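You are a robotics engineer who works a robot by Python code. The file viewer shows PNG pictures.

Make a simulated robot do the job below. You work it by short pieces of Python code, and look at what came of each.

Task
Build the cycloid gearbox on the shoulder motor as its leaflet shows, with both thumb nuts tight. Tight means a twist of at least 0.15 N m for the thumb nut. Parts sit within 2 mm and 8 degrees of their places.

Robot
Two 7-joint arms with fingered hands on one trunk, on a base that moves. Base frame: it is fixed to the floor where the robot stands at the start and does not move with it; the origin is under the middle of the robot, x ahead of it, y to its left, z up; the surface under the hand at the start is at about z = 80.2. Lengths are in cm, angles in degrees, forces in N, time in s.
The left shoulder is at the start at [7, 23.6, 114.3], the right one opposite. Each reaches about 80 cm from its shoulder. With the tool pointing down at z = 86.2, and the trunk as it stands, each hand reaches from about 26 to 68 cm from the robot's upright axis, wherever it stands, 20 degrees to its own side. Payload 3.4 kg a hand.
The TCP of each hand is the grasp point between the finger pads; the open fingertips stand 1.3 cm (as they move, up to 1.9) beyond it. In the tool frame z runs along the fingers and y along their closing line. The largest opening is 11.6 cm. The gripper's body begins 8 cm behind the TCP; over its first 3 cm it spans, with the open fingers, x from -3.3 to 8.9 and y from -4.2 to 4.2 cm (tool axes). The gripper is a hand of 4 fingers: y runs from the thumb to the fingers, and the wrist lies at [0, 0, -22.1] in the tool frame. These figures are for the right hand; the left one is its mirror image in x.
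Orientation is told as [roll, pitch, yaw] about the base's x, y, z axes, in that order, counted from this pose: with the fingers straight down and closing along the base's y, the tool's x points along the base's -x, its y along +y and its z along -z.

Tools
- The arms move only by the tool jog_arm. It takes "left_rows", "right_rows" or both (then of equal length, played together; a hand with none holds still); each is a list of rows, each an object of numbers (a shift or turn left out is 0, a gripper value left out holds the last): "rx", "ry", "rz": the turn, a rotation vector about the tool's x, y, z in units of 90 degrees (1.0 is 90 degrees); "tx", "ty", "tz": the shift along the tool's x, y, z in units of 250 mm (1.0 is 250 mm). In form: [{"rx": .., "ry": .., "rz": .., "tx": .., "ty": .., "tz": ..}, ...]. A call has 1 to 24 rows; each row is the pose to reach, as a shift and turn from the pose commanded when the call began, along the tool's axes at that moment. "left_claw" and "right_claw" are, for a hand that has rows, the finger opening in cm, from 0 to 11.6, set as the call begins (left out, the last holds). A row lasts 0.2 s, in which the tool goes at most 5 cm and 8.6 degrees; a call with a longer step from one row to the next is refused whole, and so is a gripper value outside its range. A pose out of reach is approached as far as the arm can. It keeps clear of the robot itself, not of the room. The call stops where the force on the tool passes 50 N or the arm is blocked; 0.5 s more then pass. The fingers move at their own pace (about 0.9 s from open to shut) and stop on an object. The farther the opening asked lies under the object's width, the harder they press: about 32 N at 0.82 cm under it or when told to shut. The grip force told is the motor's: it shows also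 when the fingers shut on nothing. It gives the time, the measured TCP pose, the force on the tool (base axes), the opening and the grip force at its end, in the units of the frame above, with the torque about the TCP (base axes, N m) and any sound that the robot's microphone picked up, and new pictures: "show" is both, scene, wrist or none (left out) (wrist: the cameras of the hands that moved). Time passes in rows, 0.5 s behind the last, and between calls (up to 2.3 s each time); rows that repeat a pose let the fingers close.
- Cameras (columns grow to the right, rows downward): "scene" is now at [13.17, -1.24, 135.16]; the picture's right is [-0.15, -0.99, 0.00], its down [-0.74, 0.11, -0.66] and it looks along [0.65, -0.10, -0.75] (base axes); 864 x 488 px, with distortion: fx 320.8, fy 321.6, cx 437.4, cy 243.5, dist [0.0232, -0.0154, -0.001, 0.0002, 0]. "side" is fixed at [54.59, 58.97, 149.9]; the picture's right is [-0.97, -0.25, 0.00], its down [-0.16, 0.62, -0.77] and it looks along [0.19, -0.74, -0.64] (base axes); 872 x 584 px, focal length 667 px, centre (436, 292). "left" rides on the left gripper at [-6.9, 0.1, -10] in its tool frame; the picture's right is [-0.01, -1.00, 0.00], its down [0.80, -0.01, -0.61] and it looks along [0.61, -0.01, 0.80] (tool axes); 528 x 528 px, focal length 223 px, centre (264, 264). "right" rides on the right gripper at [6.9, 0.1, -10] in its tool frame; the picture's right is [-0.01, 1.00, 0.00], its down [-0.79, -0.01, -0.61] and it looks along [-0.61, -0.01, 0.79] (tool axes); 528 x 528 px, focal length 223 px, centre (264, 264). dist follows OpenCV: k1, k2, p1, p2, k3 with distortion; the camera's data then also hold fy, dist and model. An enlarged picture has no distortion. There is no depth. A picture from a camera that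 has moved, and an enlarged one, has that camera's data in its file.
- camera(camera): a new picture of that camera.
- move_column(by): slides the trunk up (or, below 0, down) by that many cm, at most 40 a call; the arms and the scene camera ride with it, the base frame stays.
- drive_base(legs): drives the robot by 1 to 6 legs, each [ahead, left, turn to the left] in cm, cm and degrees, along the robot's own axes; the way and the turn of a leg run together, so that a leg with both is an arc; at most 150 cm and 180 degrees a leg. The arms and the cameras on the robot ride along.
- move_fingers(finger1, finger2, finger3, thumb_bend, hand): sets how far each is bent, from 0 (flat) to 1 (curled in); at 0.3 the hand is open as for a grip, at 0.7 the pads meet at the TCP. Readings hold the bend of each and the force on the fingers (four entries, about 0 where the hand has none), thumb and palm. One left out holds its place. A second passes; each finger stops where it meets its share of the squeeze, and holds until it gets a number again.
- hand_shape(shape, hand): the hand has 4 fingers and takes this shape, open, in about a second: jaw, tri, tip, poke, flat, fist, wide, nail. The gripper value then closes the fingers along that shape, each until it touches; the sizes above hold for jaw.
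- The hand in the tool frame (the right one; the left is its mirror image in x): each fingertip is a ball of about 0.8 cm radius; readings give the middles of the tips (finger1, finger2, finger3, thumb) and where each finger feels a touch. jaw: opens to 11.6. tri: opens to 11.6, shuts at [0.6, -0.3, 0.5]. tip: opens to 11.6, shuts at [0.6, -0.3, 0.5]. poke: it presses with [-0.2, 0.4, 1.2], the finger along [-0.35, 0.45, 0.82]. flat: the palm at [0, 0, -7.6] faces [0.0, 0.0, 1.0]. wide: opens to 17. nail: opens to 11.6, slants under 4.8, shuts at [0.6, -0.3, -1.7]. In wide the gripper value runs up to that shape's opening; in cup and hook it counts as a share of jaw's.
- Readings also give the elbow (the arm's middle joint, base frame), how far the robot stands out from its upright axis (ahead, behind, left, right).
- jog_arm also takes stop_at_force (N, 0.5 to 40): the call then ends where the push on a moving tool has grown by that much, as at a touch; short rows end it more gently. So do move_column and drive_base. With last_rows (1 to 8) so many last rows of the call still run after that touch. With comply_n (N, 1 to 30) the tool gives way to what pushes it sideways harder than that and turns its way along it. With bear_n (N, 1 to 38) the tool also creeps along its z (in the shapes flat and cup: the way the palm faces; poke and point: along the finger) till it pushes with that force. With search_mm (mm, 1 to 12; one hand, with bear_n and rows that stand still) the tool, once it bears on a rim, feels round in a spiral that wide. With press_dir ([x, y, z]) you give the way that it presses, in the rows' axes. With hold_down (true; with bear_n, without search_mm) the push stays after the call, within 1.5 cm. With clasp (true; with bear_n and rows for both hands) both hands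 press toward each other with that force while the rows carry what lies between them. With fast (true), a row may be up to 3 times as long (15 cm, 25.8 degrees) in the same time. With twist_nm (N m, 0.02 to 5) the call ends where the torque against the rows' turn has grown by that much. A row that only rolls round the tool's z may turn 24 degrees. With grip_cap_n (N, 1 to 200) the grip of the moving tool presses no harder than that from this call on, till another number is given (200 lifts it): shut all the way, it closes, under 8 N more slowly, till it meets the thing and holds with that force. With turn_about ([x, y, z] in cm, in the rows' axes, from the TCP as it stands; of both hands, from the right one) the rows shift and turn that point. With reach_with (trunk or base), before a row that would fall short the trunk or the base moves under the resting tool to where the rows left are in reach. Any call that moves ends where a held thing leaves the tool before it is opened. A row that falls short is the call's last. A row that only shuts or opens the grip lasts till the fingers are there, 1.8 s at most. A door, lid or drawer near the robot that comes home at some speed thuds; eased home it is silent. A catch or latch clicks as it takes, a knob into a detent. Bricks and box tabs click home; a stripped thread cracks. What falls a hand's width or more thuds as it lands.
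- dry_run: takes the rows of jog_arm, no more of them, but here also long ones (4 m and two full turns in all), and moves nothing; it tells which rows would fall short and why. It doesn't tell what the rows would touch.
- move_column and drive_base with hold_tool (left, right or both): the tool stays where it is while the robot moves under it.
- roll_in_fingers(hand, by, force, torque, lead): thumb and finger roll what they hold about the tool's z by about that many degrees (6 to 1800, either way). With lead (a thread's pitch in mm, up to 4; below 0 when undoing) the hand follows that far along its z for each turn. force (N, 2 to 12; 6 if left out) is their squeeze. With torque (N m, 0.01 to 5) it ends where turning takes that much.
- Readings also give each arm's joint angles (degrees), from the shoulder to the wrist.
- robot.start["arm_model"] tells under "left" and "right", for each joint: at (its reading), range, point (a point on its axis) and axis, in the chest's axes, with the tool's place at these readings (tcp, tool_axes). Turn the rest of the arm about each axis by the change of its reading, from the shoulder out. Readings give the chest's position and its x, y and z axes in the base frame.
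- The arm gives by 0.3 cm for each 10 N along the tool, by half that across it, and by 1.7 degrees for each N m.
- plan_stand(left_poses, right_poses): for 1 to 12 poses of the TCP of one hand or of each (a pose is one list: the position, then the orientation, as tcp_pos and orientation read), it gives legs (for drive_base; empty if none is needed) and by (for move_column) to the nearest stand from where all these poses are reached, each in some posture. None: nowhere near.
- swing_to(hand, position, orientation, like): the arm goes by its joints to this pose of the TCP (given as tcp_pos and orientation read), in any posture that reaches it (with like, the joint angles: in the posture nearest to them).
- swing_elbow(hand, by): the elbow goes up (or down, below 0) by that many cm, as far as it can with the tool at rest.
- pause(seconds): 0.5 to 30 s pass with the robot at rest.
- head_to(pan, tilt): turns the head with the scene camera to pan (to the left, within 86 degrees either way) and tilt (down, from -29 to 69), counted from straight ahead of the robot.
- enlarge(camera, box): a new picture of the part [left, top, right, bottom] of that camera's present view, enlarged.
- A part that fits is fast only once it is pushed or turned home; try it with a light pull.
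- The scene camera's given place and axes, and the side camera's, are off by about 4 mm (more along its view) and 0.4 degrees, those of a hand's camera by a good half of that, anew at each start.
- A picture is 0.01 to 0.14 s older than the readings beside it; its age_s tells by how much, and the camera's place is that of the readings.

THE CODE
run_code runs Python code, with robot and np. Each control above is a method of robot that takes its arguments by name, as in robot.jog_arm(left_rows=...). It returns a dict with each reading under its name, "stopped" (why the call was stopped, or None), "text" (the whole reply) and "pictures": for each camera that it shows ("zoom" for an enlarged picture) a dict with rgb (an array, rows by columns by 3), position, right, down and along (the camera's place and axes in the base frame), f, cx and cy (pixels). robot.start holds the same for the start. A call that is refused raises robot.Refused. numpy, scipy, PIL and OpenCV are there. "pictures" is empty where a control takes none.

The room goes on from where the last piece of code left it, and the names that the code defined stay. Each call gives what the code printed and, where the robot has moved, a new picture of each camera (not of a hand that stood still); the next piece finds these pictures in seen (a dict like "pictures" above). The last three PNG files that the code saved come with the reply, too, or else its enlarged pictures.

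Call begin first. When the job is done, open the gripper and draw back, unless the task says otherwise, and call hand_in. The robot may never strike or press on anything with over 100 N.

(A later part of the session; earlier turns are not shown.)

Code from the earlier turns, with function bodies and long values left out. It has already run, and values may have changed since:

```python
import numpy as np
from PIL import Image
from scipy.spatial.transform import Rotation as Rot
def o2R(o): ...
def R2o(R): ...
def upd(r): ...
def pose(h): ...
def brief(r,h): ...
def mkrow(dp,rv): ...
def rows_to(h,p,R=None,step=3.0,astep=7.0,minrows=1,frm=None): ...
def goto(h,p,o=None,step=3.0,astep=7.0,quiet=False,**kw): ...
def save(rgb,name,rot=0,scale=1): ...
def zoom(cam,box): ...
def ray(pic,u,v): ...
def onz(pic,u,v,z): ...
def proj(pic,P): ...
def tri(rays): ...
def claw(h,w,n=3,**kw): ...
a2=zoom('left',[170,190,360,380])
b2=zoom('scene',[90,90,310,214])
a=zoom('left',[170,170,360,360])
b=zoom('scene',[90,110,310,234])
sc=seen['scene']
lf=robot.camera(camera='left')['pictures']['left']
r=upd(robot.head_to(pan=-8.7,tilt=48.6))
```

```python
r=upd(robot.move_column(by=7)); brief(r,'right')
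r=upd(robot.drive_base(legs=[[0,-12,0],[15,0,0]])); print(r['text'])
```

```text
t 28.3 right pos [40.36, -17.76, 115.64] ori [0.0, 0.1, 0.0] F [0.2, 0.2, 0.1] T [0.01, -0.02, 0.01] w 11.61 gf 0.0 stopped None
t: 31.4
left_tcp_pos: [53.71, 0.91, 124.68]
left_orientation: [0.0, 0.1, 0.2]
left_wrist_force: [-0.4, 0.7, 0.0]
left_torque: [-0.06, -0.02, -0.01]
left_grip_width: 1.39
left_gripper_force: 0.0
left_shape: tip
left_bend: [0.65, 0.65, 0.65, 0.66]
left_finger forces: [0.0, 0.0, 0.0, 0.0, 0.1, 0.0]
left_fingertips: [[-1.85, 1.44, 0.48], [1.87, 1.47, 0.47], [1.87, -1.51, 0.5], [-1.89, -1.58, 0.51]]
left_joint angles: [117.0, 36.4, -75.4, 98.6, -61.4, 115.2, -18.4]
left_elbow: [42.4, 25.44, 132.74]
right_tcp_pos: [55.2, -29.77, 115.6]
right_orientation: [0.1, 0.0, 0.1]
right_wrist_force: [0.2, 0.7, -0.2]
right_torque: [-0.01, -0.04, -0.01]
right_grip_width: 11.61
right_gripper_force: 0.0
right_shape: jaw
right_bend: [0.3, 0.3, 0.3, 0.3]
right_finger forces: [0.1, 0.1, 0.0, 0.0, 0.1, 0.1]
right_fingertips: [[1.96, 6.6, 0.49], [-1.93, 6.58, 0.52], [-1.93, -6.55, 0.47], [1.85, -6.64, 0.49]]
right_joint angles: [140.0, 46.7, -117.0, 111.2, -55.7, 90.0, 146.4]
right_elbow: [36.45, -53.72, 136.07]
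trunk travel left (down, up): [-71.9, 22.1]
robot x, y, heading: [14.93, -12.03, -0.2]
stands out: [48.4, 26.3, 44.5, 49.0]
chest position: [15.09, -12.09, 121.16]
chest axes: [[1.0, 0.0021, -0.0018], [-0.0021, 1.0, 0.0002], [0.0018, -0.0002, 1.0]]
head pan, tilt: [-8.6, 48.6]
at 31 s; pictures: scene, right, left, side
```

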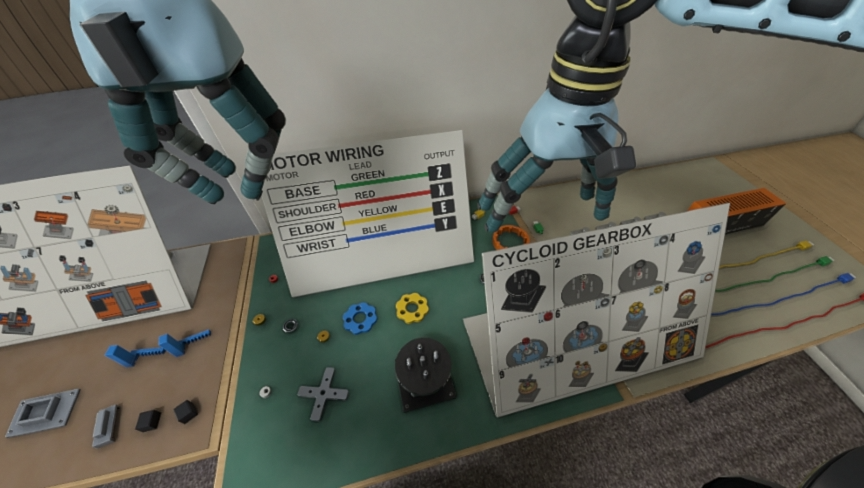

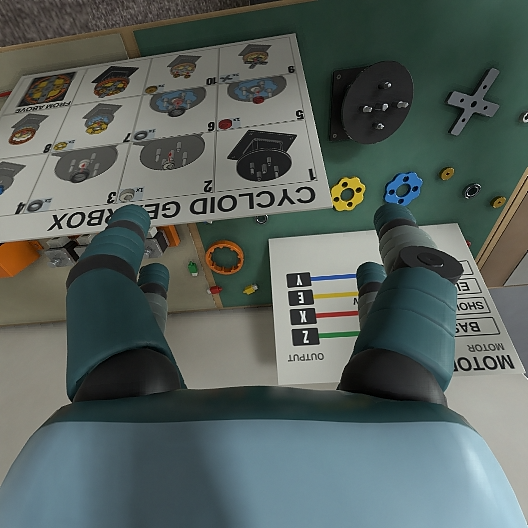

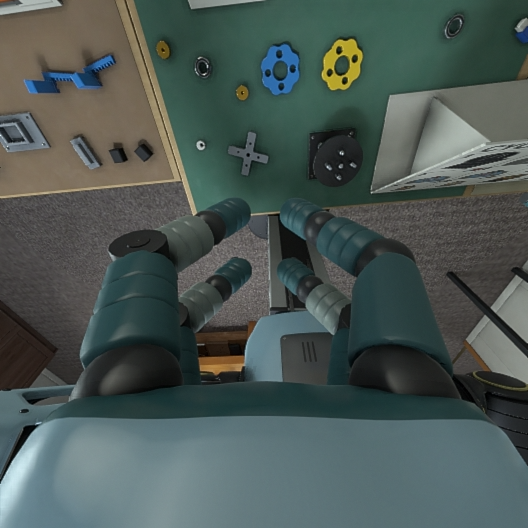

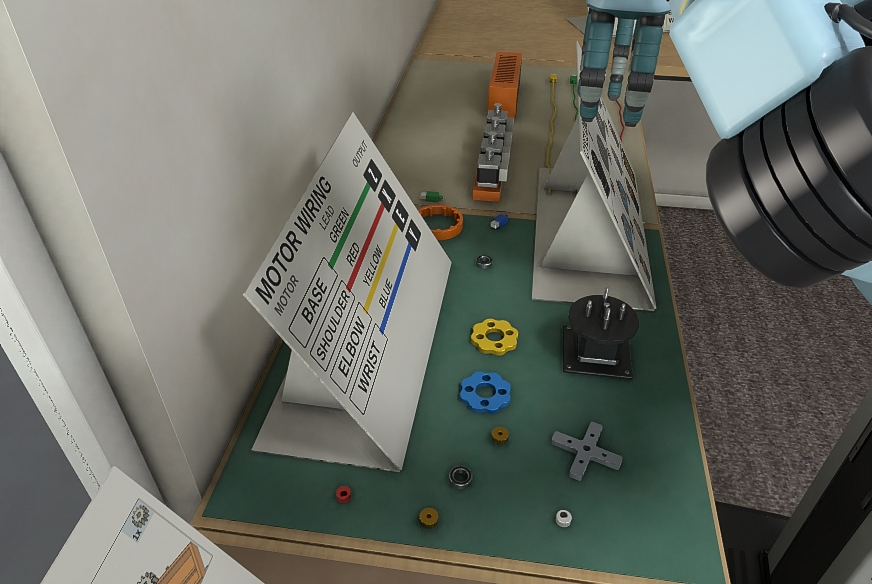

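```python
print(robot.dry_run(right_rows=rows_to('right',[56,-45,115.6],step=5))['text'])
r=goto('right',[56,-45,115.6],[0,0,0]); print(r['right_joint angles'],r['right_elbow'])
PO={'left':np.array([-1.9,0,0.5]),'right':np.array([1.9,0,0.5])}
def Ryaw(y): return o2R([0,0,y])
def gop(h,P,yaw,off=None,**kw):
    R=Ryaw(yaw) if np.ndim(yaw)==0 else yaw
    off=PO[h] if off is None else np.array(off)
    return goto(h,np.array(P)-R@off,R,**kw)
r=claw('left',6)
r=gop('left',[50,0,100],0); print(r['left_joint angles'],r['left_elbow'])
r=gop('left',[49.5,-13.9,95],0); print(r['left_joint angles'],r['left_elbow'])
print(r['text'])
```

```text
every row is in reach
right fingertips at the last pose, as now bent (base frame): [[54.2, -38.5, 115.1], [58.0, -38.4, 115.1], [58.0, -51.6, 115.1], [54.2, -51.7, 115.1]]
t 33.1 right pos [56.04, -45.16, 115.53] ori [0.3, 0.2, 0.2] F [0.3, 0.2, 1.3] T [0.01, 0.02, 0.0] w 11.61 gf 0.2 stopped None
[144.3, 68.5, -122.8, 107.1, -67.1, 102.3, 125.5] [30.43, -60.11, 130.12]
t 36.7 left pos [47.9, -0.09, 100.31] ori [0.1, 0.2, 0.2] F [-0.2, 0.3, -0.8] T [0.02, 0.05, 0.0] w 5.97 gf 0.1 stopped None
[101.4, 47.3, -98.3, 133.0, -84.3, 84.8, -5.0] [42.18, 29.71, 125.11]
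t 38.5 left pos [47.59, -13.68, 95.69] ori [0.1, -0.2, -0.3] F [-0.2, -0.6, -1.3] T [0.01, 0.03, 0.0] w 5.97 gf 0.1 stopped None
[94.3, 16.1, -99.4, 115.1, -90.1, 80.9, 8.3] [48.87, 16.41, 122.8]
t: 38.5
left_tcp_pos: [47.59, -13.68, 95.69]
left_orientation: [0.1, -0.2, -0.3]
left_wrist_force: [-0.2, -0.6, -1.3]
left_torque: [0.01, 0.03, 0.0]
left_grip_width: 5.97
left_gripper_force: 0.1
left_shape: tip
left_bend: [0.49, 0.49, 0.49, 0.49]
left_finger forces: [0.1, 0.0, 0.1, 0.0, 0.0, 0.0]
left_fingertips: [[-1.9, 3.79, 0.56], [1.94, 3.83, 0.46], [1.87, -3.81, 0.54], [-1.94, -3.85, 0.5]]
left_joint angles: [94.3, 16.1, -99.4, 115.1, -90.1, 80.9, 8.3]
left_elbow: [48.87, 16.41, 122.8]
right_tcp_pos: [56.13, -45.02, 115.59]
right_orientation: [0.0, 0.1, 0.2]
right_wrist_force: [-0.3, -0.3, -0.3]
right_torque: [0.02, 0.04, 0.02]
right_grip_width: 11.61
right_gripper_force: 0.0
right_shape: jaw
right_bend: [0.3, 0.3, 0.3, 0.3]
right_finger forces: [0.1, 0.1, 0.0, 0.1, 0.0, 0.0]
right_fingertips: [[1.96, 6.6, 0.49], [-1.93, 6.58, 0.52], [-1.93, -6.55, 0.47], [1.85, -6.64, 0.49]]
right_joint angles: [144.2, 68.4, -122.9, 107.3, -67.2, 102.3, 125.8]
right_elbow: [30.66, -60.12, 130.44]
left joints allow a turn about the tool's z of: [180.0, -160.0]
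trunk travel left (down, up): [-71.9, 22.1]
robot x, y, heading: [14.93, -12.03, -0.2]
stands out: [46.1, 26.3, 34.2, 55.4]
chest position: [15.2, -12.27, 121.22]
chest axes: [[1.0, 0.0021, -0.0023], [-0.0021, 1.0, 0.0008], [0.0023, -0.0008, 1.0]]
head pan, tilt: [-8.6, 48.6]
at 38 s; pictures: scene, right, left, side
```

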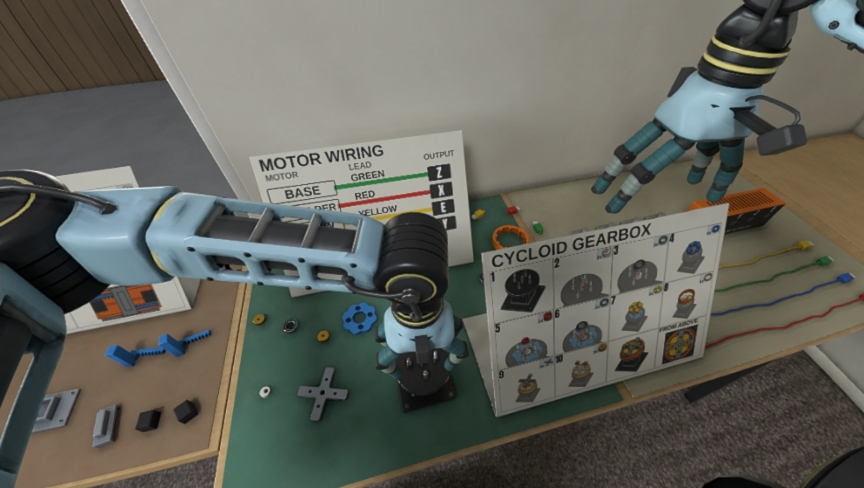

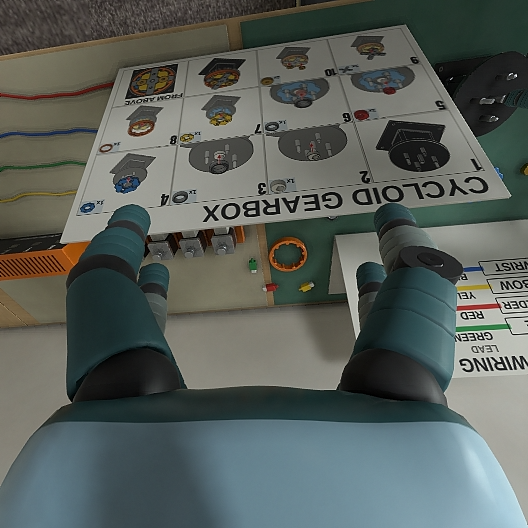

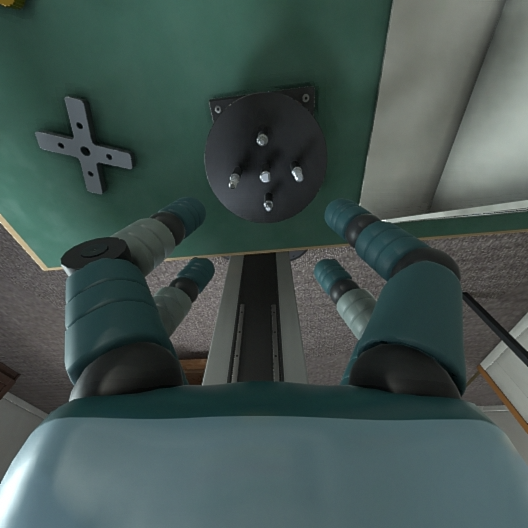

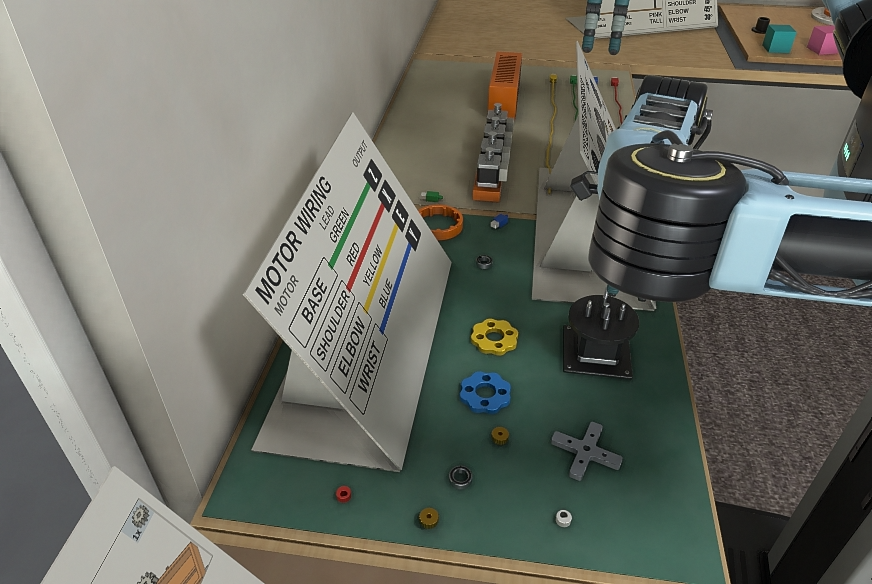

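```python
def settle(t=0.6):
    return upd(robot.pause(seconds=t))
def zoomat(cam,P,half=44,pic=None):
    pic=robot.camera(camera=cam)['pictures'][cam] if pic is None else pic
    u,v=proj(pic,P)[0]
    H,W=pic['rgb'].shape[:2]
    hw=half if W==H else half*W/H
    u=min(max(u,hw),W-hw); v=min(max(v,half),H-half)
    z=zoom(cam,[round(u-hw),round(v-half),round(u-hw)+round(2*hw),round(v-half)+2*half])
    z=dict(z); 
    for h in ('left','right'):
        if cam==h: z['tp'],z['tR']=pose(h)
    return z
MC=np.array([49.5,-13.93,89.6])
cal=[]
for yaw,z in [(0,94),(50,94),(100,94),(140,94),(50,99),(-40,99),(-40,94),(-90,94),(-130,94),(-130,99)]:
    r=gop('left',[49.5,-13.9,z],yaw,astep=8,quiet=True)
    if r['stopped']: print(r['text']); break
    r=settle(1.0); brief(r,'left')
    cal.append(zoomat('left',MC,50))
def mosaic(ims,nc):
    ims=[np.asarray(i) for i in ims]
    while len(ims)%nc: ims.append(np.zeros_like(ims[0]))
    return np.vstack([np.hstack(ims[i:i+nc]) for i in range(0,len(ims),nc)])
save(mosaic([c['rgb'] for c in cal[:6]],3),'a.png'); save(mosaic([c['rgb'] for c in cal[6:]],2),'b.png')
for c in cal:
    print((c['tR'].T@(c['position']-c['tp'])).round(3),(c['tR'].T@c['along']).round(4),(c['tR'].T@c['right']).round(4),c['f'])
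```

```text
t 40.9 left pos [47.85, -13.92, 94.6] ori [-0.2, 0.0, 0.2] F [1.2, 0.2, 0.4] T [-0.01, 0.02, 0.0] w 5.97 gf 0.1 stopped None
t 43.8 left pos [48.27, -15.49, 94.57] ori [0.1, 0.0, 49.9] F [-0.8, 0.6, -0.4] T [0.02, -0.03, 0.03] w 5.97 gf 0.1 stopped None
t 46.8 left pos [49.9, -15.74, 94.42] ori [-0.1, -0.1, 100.0] F [-0.8, 0.9, 0.2] T [-0.02, -0.04, -0.01] w 5.97 gf 0.1 stopped None
t 49.4 left pos [50.9, -15.0, 94.47] ori [0.0, -0.1, 139.9] F [0.5, 0.2, 0.0] T [0.01, -0.03, 0.0] w 5.97 gf 0.0 stopped None
t 53.3 left pos [48.37, -15.61, 99.43] ori [-0.6, 0.0, 49.9] F [-0.7, 0.3, 0.2] T [0.0, 0.01, -0.03] w 5.97 gf 0.0 stopped None
t 57.3 left pos [47.98, -12.53, 99.67] ori [-0.2, 0.3, -39.7] F [-1.4, 0.4, -0.6] T [0.02, -0.02, 0.0] w 5.97 gf 0.0 stopped None
t 59.2 left pos [47.97, -12.66, 94.42] ori [0.2, 0.0, -40.2] F [0.3, -0.3, -0.2] T [0.0, -0.01, 0.01] w 5.97 gf 0.1 stopped None
t 62.1 left pos [49.44, -12.06, 94.48] ori [-0.2, 0.0, -90.0] F [0.5, -0.5, -0.6] T [0.02, 0.04, -0.03] w 5.97 gf 0.0 stopped None
t 64.8 left pos [50.77, -12.34, 94.54] ori [0.0, 0.2, -129.9] F [0.1, 0.1, -0.1] T [0.01, 0.0, 0.0] w 5.97 gf 0.1 stopped None
t 66.7 left pos [50.54, -12.5, 99.36] ori [0.1, -0.2, -129.9] F [-0.1, -0.5, 0.2] T [-0.04, 0.01, 0.0] w 5.97 gf 0.1 stopped None
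[-6.98   0.041 -9.81 ] [ 0.6053 -0.0068  0.7959] [-0.0092 -0.9999 -0.0016] 1176.1
[-6.973  0.058 -9.88 ] [ 0.608  -0.0058  0.794 ] [-0.0094 -1.     -0.    ] 1176.1
[-6.849  0.027 -9.988] [ 0.6068 -0.0059  0.7949] [-9.e-03 -1.e+00 -6.e-04] 1176.1
[-6.85   0.145 -9.948] [ 0.6063 -0.0067  0.7952] [-1.15e-02 -1.00e+00  4.00e-04] 1176.1
[ -6.962   0.056 -10.161] [ 0.6067 -0.0029  0.795 ] [-0.0087 -1.      0.003 ] 1176.1
[ -6.955   0.025 -10.017] [ 0.6058 -0.0062  0.7956] [-0.0117 -0.9999  0.0011] 1176.1
[ -7.087   0.015 -10.01 ] [ 0.6047 -0.0065  0.7963] [-9.400e-03 -9.999e-01 -9.000e-04] 1176.1
[-6.94   0.195 -9.901] [ 0.6068 -0.0076  0.7948] [-0.0103 -0.9999 -0.0018] 1176.1
[ -7.041   0.22  -10.065] [ 0.6081 -0.0057  0.7937] [-1.01e-02 -1.00e+00  5.00e-04] 1176.1
[-6.871  0.089 -9.976] [ 0.6078 -0.0053  0.7941] [-9.600e-03 -9.999e-01  7.000e-04] 1176.1
at 67 s; pictures: scene, left, side, a.png, b.png
```

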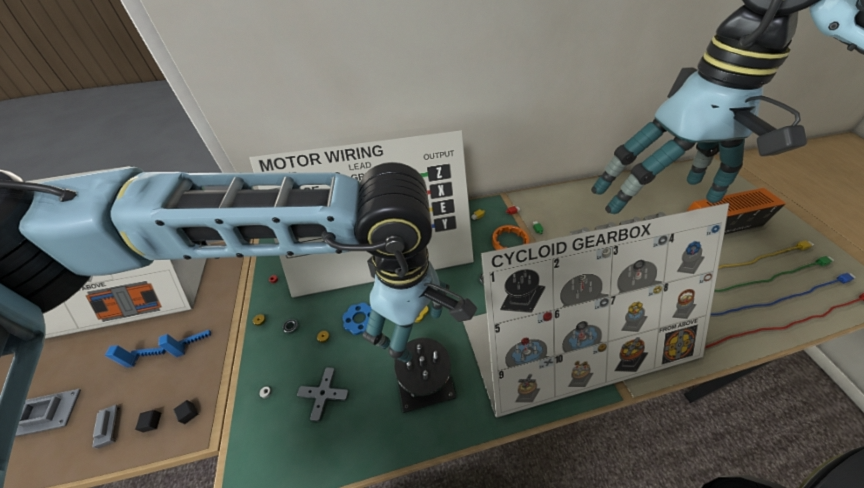

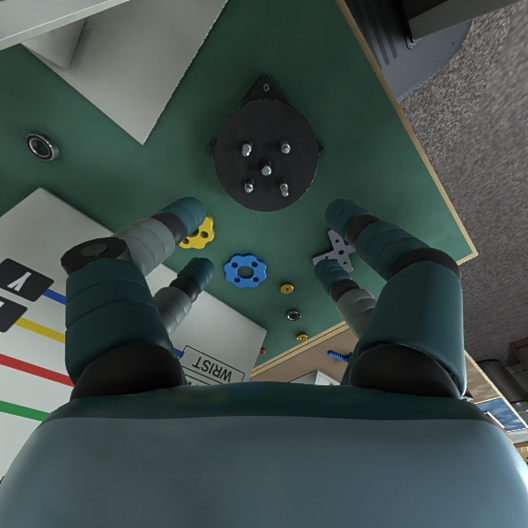

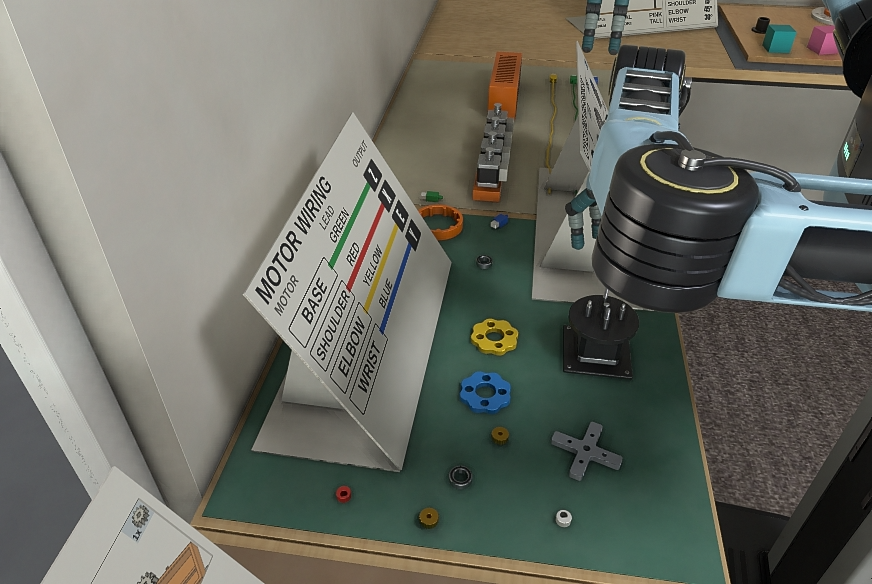

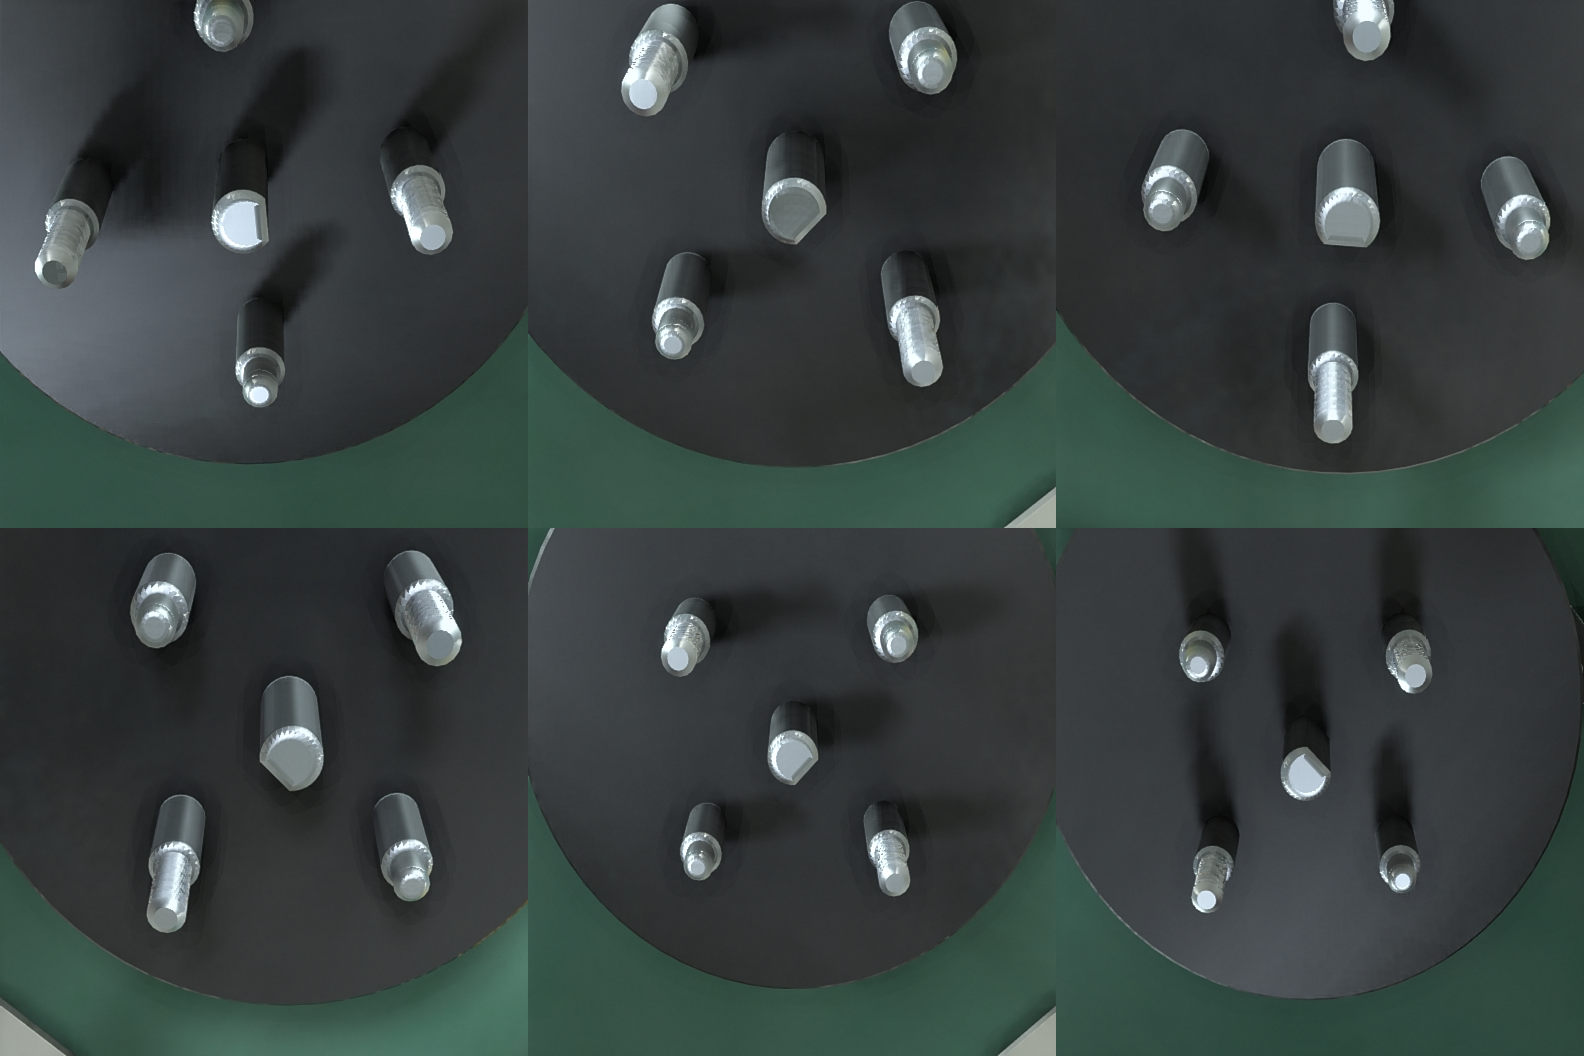

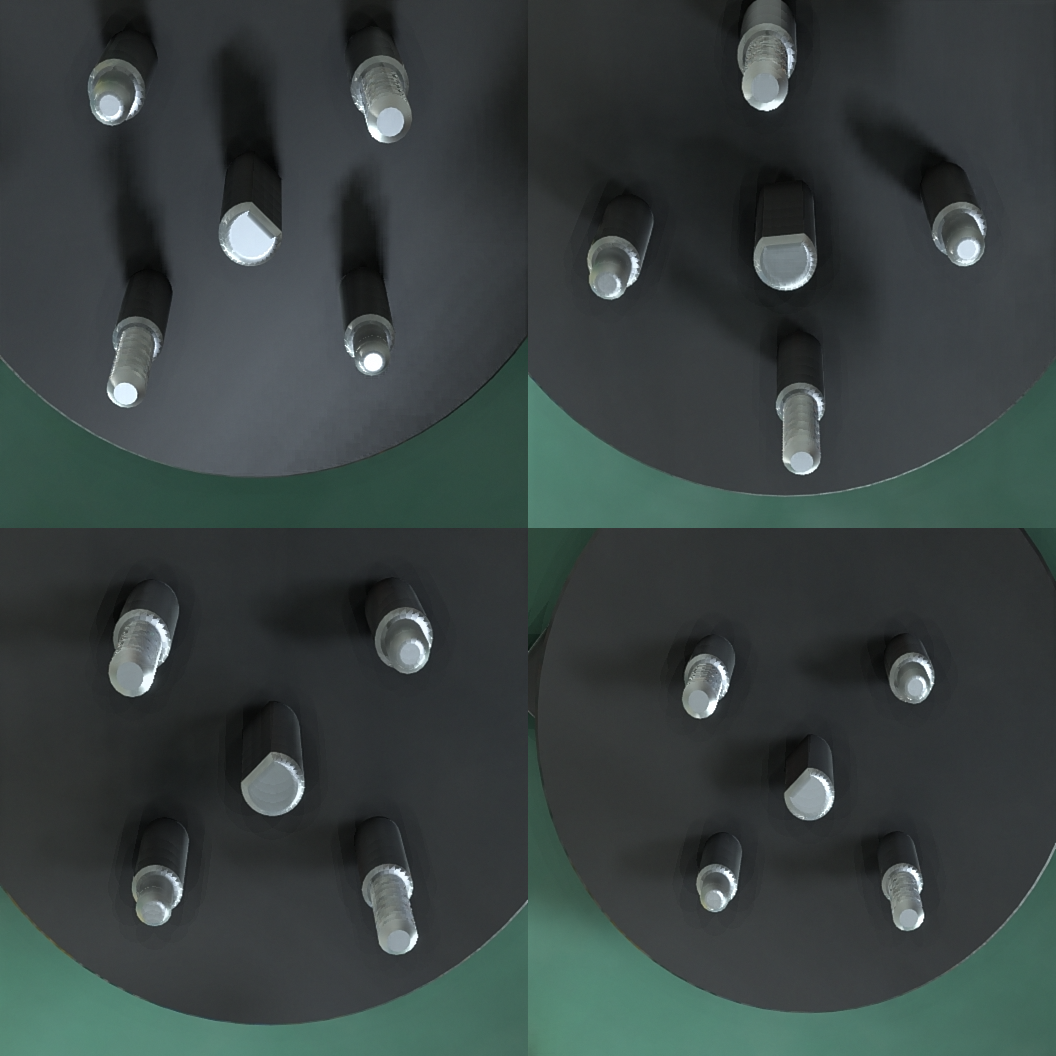

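```python
from scipy.optimize import least_squares
obs=[{'px':(222,33),'py':(54,272),'my':(432,237),'mx':(260,395)},
{'py':(643,95),'px':(933,75),'mx':(673,343),'my':(923,372)},
{'py':(1366,34),'mx':(1161,213),'px':(1529,243),'my':(1333,429)},
{'mx':(154,630),'py':(441,645),'my':(165,917),'px':(412,886)},
{'py':(678,660),'px':(898,643),'mx':(697,866),'my':(895,882)},
{'px':(1199,665),'my':(1416,676),'py':(1206,901),'mx':(1403,881)},
{'px':(110,105),'my':(391,121),'py':(125,393),'mx':(373,362)},
{'my':(765,88),'px':(607,282),'mx':(967,249),'py':(802,462)},
{'my':(131,677),'mx':(411,654),'px':(152,911),'py':(400,941)},
{'my':(699,702),'mx':(917,687),'px':(714,899),'py':(908,919)}]
obs=[{k:(v[0]%528+0.5,v[1]%528+0.5) for k,v in o.items()} for o in obs]
names=['px','py','mx','my']
def camR(c):
    M=np.c_[c['right'],c['down'],c['along']]
    U,_,Vt=np.linalg.svd(M); return U@Vt
def corr(c,x):
    Rc=camR(c); d=dict(c)
    d['position']=np.array(c['position'])+Rc@x[:3]
    Rn=Rc@Rot.from_rotvec(x[3:6],degrees=True).as_matrix()
    d['right'],d['down'],d['along']=Rn[:,0],Rn[:,1],Rn[:,2]
    return d
def res(x):
    out=[]
    for c,o in zip(cal,obs):
        d=corr(c,x)
        for i,n in enumerate(names):
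            out+=list(proj(d,x[6+3*i:9+3*i])[0]-o[n])
    out+=list(x[:3]/0.2*1.0)+list(x[3:6]/0.25*1.0)
    return np.array(out)
x0=np.r_[np.zeros(6),51.75,-13.7,89.81,49.27,-11.7,90.71,47.26,-14.2,89.81,49.74,-16.18,90.72]
s=least_squares(res,x0); print(s.x[:6].round(3)); print(s.x[6:].reshape(4,3).round(3)); print(s.fun[:-6].reshape(10,8).round(1))
```

```text
[ 0.05  -0.37   0.489 -0.112 -0.461 -0.121]
[[ 52.01  -13.419  88.306]
 [ 49.402 -11.29   89.276]
 [ 47.275 -13.903  88.301]
 [ 49.891 -16.02   89.251]]
[[ 4.5 -1.   3.5  2.2  3.4  1.3  4.2  1.6]
 [ 0.8 -0.8  2.  -0.4  1.6  1.5  1.3 -1.3]
 [-4.5 -5.3 -5.1 -3.3 -3.6 -5.5 -4.9 -5.7]
 [ 1.6  2.6  1.1  1.6  2.9 -1.   2.9  1.7]
 [ 4.2 -0.8  1.4 -4.6  2.4  0.4  3.1 -0.6]
 [ 0.5  2.3  0.6  2.4  1.3  3.5  1.4  2.6]
 [-0.4  4.6 -0.6  4.  -0.9  3.  -3.   5.2]
 [-0.7 -3.  -1.6 -3.8 -1.6 -4.  -1.8 -4.7]
 [ 2.9  2.2 -1.6  2.1 -0.8  3.9  1.7  3.2]
 [-4.9 -0.1 -2.6 -0.6 -4.9 -2.2 -5.8 -2.8]]
at 67 s; pictures: none, as the robot has not moved
```

```python
def fit(usetcp,sp=0.05,sr=0.1,spx=0.7):
    cs=[]
    pc=np.mean([c['tR'].T@(c['position']-c['tp']) for c in cal],0)
    Rm=Rot.from_matrix([c['tR'].T@camR(c) for c in cal]).mean().as_matrix()
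    for c in cal:
        d=dict(c)
        if usetcp:
            d['position']=c['tp']+c['tR']@pc
            Rn=c['tR']@Rm; d['right'],d['down'],d['along']=Rn.T
        cs.append(d)
    def res(x):
        out=[]
        for k,(c,o) in enumerate(zip(cs,obs)):
            nz=x[18+6*k:24+6*k]
            d=corr(c,x[:6]+nz)
            for i,n in enumerate(names):
                out+=list((proj(d,x[6+3*i:9+3*i])[0]-o[n])/spx)
            out+=list(nz[:3]/sp)+list(nz[3:]/sr)
        out+=list(x[:3]/0.2)+list(x[3:6]/0.25)
        return np.array(out)
    s=least_squares(res,np.r_[x0,np.zeros(60)])
    C=np.linalg.inv(s.jac.T@s.jac)
    print('cost',s.cost,'cam',s.x[:6].round(3),np.sqrt(np.diag(C))[:6].round(3)); print(s.x[6:18].reshape(4,3).round(3),np.sqrt(np.diag(C))[6:9].round(3)); print(s.x[18:].reshape(10,6).round(3))
    print(pc,Rm)
    return s
s1=fit(False); s2=fit(True)
```

```text
cost 47.32628397085225 cam [-0.031  0.059  0.058 -0.405 -0.167 -0.114] [0.041 0.13  0.163 0.147 0.176 0.21 ]
[[ 51.917 -13.43   89.47 ]
 [ 49.388 -11.371  90.396]
 [ 47.341 -13.909  89.479]
 [ 49.876 -15.955  90.387]] [0.028 0.022 0.247]
[[ 0.048  0.067 -0.06  -0.013  0.027  0.022]
 [ 0.012  0.011 -0.016 -0.06   0.025 -0.09 ]
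 [-0.046 -0.039  0.043  0.07  -0.059 -0.   ]
 [ 0.019  0.024 -0.027 -0.046  0.003  0.045]
 [ 0.013 -0.036 -0.058  0.014 -0.01   0.086]
 [ 0.008 -0.01   0.017  0.002 -0.008  0.035]
 [-0.011  0.053  0.039 -0.045  0.009 -0.03 ]
 [ 0.002 -0.026  0.005  0.006  0.006 -0.021]
 [ 0.009  0.006  0.094 -0.046  0.037  0.02 ]
 [-0.056 -0.045 -0.033  0.054 -0.057 -0.085]]
[-6.95081427  0.08722624 -9.97554794] [[-9.89087526e-03  7.94919371e-01  6.06634457e-01]
 [-9.99951081e-01 -7.90683771e-03 -5.94277644e-03]
 [ 7.25320876e-05 -6.06663560e-01  7.94958690e-01]]
cost 49.119563421868726 cam [-0.043  0.142  0.1   -0.488 -0.155 -0.105] [0.041 0.13  0.163 0.147 0.176 0.21 ]
[[ 51.818 -13.382  89.841]
 [ 49.343 -11.366  90.75 ]
 [ 47.339 -13.85   89.855]
 [ 49.82  -15.855  90.735]] [0.028 0.022 0.246]
[[ 0.061  0.     0.022  0.043  0.033  0.046]
 [-0.016 -0.028  0.005 -0.028 -0.007 -0.101]
 [-0.015 -0.001  0.033  0.036 -0.043  0.031]
 [-0.007  0.031 -0.017 -0.051 -0.003 -0.005]
 [-0.054 -0.021 -0.122  0.021 -0.1    0.054]
 [ 0.037 -0.004  0.046 -0.014  0.046  0.016]
 [ 0.052  0.014 -0.043  0.017  0.054  0.007]
 [-0.017 -0.001  0.06  -0.026 -0.002 -0.022]
 [-0.032  0.026 -0.014 -0.051  0.004  0.009]
 [-0.011 -0.007  0.036 -0.025 -0.008 -0.053]]
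[-6.95081427  0.08722624 -9.97554794] [[-9.89087526e-03  7.94919371e-01  6.06634457e-01]
 [-9.99951081e-01 -7.90683771e-03 -5.94277644e-03]
 [ 7.25320876e-05 -6.06663560e-01  7.94958690e-01]]
at 67 s; pictures: none, as the robot has not moved
```

```python
from scipy.ndimage import map_coordinates, gaussian_filter
from PIL import ImageDraw
PC0={'left':np.array([-6.951,0.087,-9.976])}
RM0={'left':Rot.from_matrix([c['tR'].T@camR(c) for c in cal]).mean().as_matrix()}
XC={'left':np.array([-0.037,0.10,0.08,-0.45,-0.16,-0.11])}
def setpose(d,p,Rn):
    d=dict(d); d['position']=np.array(p); d['right'],d['down'],d['along']=Rn.T; return d
def camtool(h):
    return PC0[h]+RM0[h]@XC[h][:3], RM0[h]@Rot.from_rotvec(XC[h][3:],degrees=True).as_matrix()
def best(c,h='left'):
    # average the camera's and the TCP's reading, then apply the mount correction
    R1=camR(c)@RM0[h].T; Rt=Rot.from_matrix([R1,c['tR']]).mean().as_matrix()
    tp=(c['tp']+np.array(c['position'])-Rt@PC0[h])/2
    pc,Rc=camtool(h)
    d=setpose(c,tp+Rt@pc,Rt@Rc); d['tp']=tp; d['tR']=Rt; return d
def intool(c,h='left'):
    pc,Rc=camtool(h); return setpose(c,pc,Rc)
def circ(c,r,n=48,a0=0,a1=360,R=None):
    a=np.radians(np.linspace(a0,a1,n)); P=np.c_[r*np.cos(a),r*np.sin(a),0*a]
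    if R is not None: P=P@R.T
    return P+np.array(c)
def seg(a,b,n=10): return np.linspace(a,b,n)
def overlay(pic,curves,scale=2,col=(255,0,255),dots=True,im=None):
    if im is None:
        im=Image.fromarray(pic['rgb'].astype(np.uint8)); im=im.resize((im.width*scale,im.height*scale),Image.LANCZOS)
    dr=ImageDraw.Draw(im)
    for cv in curves:
        uv=proj(pic,cv)*scale
        if dots:
            for u,v in uv: dr.ellipse([u-1,v-1,u+1,v+1],fill=col)
        else: dr.line([tuple(p) for p in uv],fill=col)
    return im
def edgefit(pics,model,x0,wins=(10,6,3,2),sig=1.0,prior=None,thr=3,verbose=True):
    if isinstance(pics,dict): pics=[pics]
    ims=[gaussian_filter(p['rgb'].astype(float),(sig,sig,0)) for p in pics]
    x=np.array(x0,float)
    for w in wins:
        T=[]
        for k,(pic,im) in enumerate(zip(pics,ims)):
            for ci,cv in enumerate(model(x,pic)):
                uv=proj(pic,cv); t=np.gradient(uv,axis=0); t/=np.linalg.norm(t,axis=1)[:,None]+1e-9
                nn=np.c_[t[:,1],-t[:,0]]
                s=np.arange(-w-1,w+1.01,0.25)
                Q=uv[:,None,:]+s[None,:,None]*nn[:,None,:]
                V=np.stack([map_coordinates(im[...,ch],[Q[...,1]-0.5,Q[...,0]-0.5],order=1,mode='nearest') for ch in range(3)],-1)
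                G=np.linalg.norm(V[:,8:]-V[:,:-8],axis=-1)/2; ss=s[4:-4]
                j=(G*np.exp(-0.5*(ss/(1.5*w))**2)).argmax(1); g=G[np.arange(len(j)),j]
                H,W=im.shape[:2]
                ok=(g>thr)&(uv[:,0]>2)&(uv[:,0]<W-2)&(uv[:,1]>2)&(uv[:,1]<H-2)
                T.append((k,ci,uv+ss[j][:,None]*nn,nn,ok))
        def rs(x):
            M=[model(x,p) for p in pics]
            o=[(((proj(pics[k],M[k][ci])-q)*nn).sum(1))[ok] for k,ci,q,nn,ok in T]
            if prior is not None: o.append(np.asarray(prior(x),float))
            return np.concatenate(o)
        s=least_squares(rs,x,loss='cauchy',f_scale=max(0.6,w/4),x_scale='jac'); x=s.x
    if verbose: print('fit',x.round(3),'med res',np.median(abs(s.fun)).round(2),'n',len(s.fun))
    return x
def hz(P,half=44,h='left'): return best(zoomat(h,P,half),h)
r=claw('left',4)
r=gop('left',[50,0,97],-39,astep=8)
print(robot.dry_run(left_rows=rows_to('left',np.array([51.1,14.8,82])-Ryaw(-39)@PO['left'],step=5))['text'])
r=gop('left',[51.1,14.8,88],-39); print(r['left_joint angles'],r['left_elbow'])
r=gop('left',[51.1,14.8,84.5],-39); r=settle()
w1=hz([51.1,14.8,80.8]); save(w1['rgb'],'a.png',scale=2)
```

```text
t 71.1 left pos [48.56, 1.21, 97.63] ori [0.1, -0.4, -39.2] F [0.9, -0.4, -0.2] T [-0.01, 0.02, -0.03] w 3.97 gf 0.1 stopped None
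every row is in reach
left fingertips at the last pose, as now bent (base frame): [[52.9, 17.0, 82.0], [50.0, 19.4, 82.0], [46.5, 15.1, 82.0], [49.4, 12.7, 82.0]]
t 73.6 left pos [49.79, 15.99, 88.48] ori [-0.2, 0.4, -38.8] F [-0.2, -0.6, 0.7] T [0.0, -0.01, -0.02] w 3.97 gf 0.2 stopped None
[86.9, 77.2, -108.4, 128.9, -104.1, 74.2, -75.1] [30.38, 37.39, 119.87]
t 74.5 left pos [49.65, 15.96, 84.93] ori [0.0, 0.1, -39.2] F [0.2, -0.1, 0.5] T [0.0, -0.02, 0.01] w 3.97 gf 0.1 stopped None
at 75 s; pictures: scene, left, side, a.png
```

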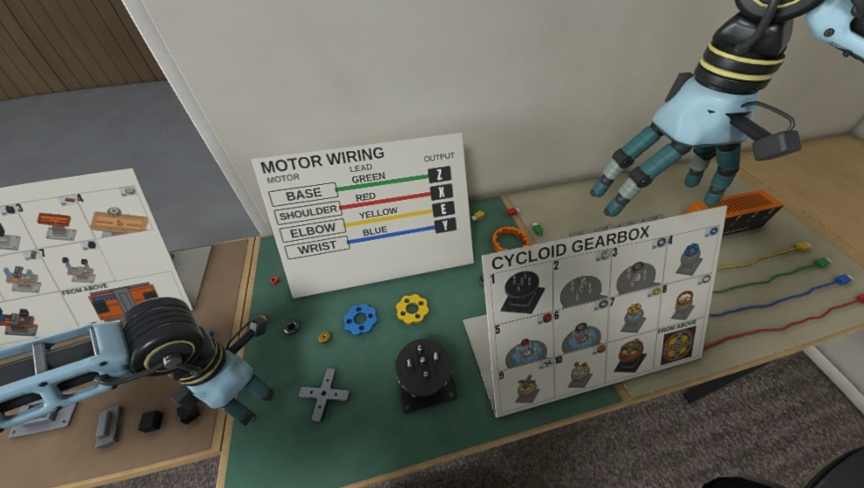

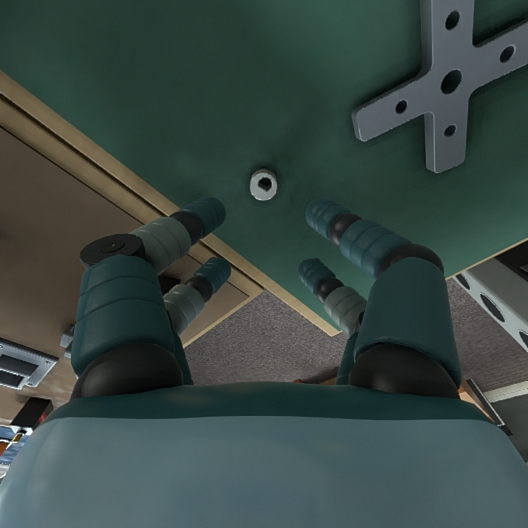

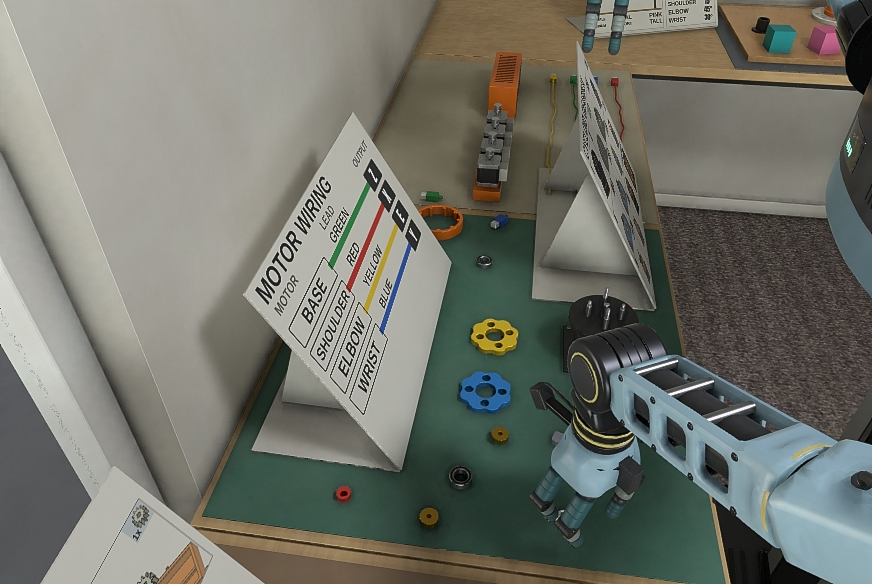

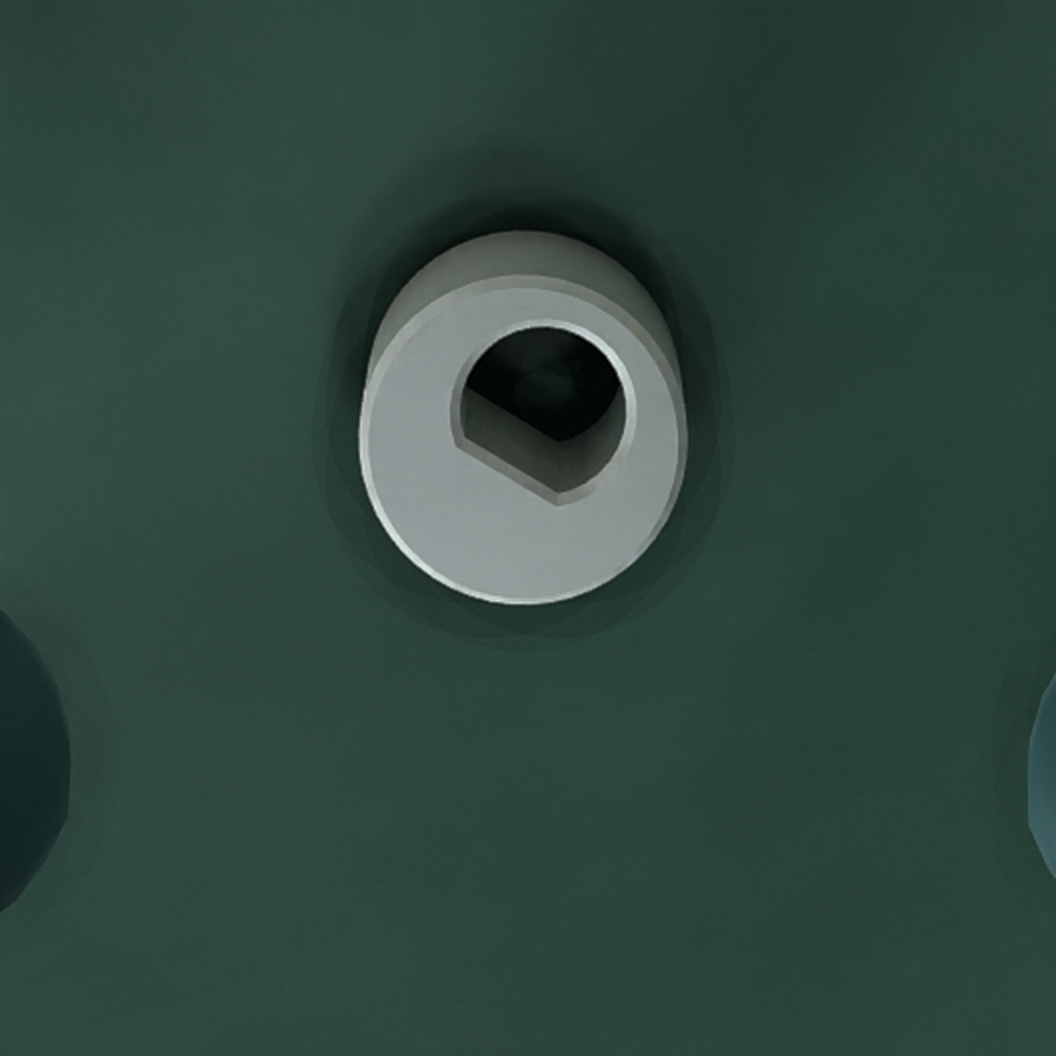

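```python
r=gop('left',[51.1,14.8,84.5],110,astep=8); r=settle()
w2=hz([51.1,14.8,80.8]); 
save(w2['rgb'],'a.png',scale=2)
for p in [(523,438),(465,437),(557,492),(362,438),(686,438),(544,326),(460,410),(627,410)]: print(p,onz(w1,p[0]/2,p[1]/2,81.0).round(3))
```

```text
t 79.3 left pos [51.81, 13.0, 85.15] ori [-0.1, 0.0, 110.1] F [0.8, 0.5, 0.3] T [0.0, 0.0, 0.01] w 3.97 gf 0.1 stopped None
(523, 438) [51.384 14.723 81.   ]
(465, 437) [51.576 14.955 81.   ]
(557, 492) [51.052 14.761 81.   ]
(362, 438) [51.906 15.376 81.   ]
(686, 438) [50.857 14.063 81.   ]
(544, 326) [51.758 14.287 81.   ]
(460, 410) [51.699 14.887 81.   ]
(627, 410) [51.162 14.215 81.   ]
at 80 s; pictures: scene, left, side, a.png
```

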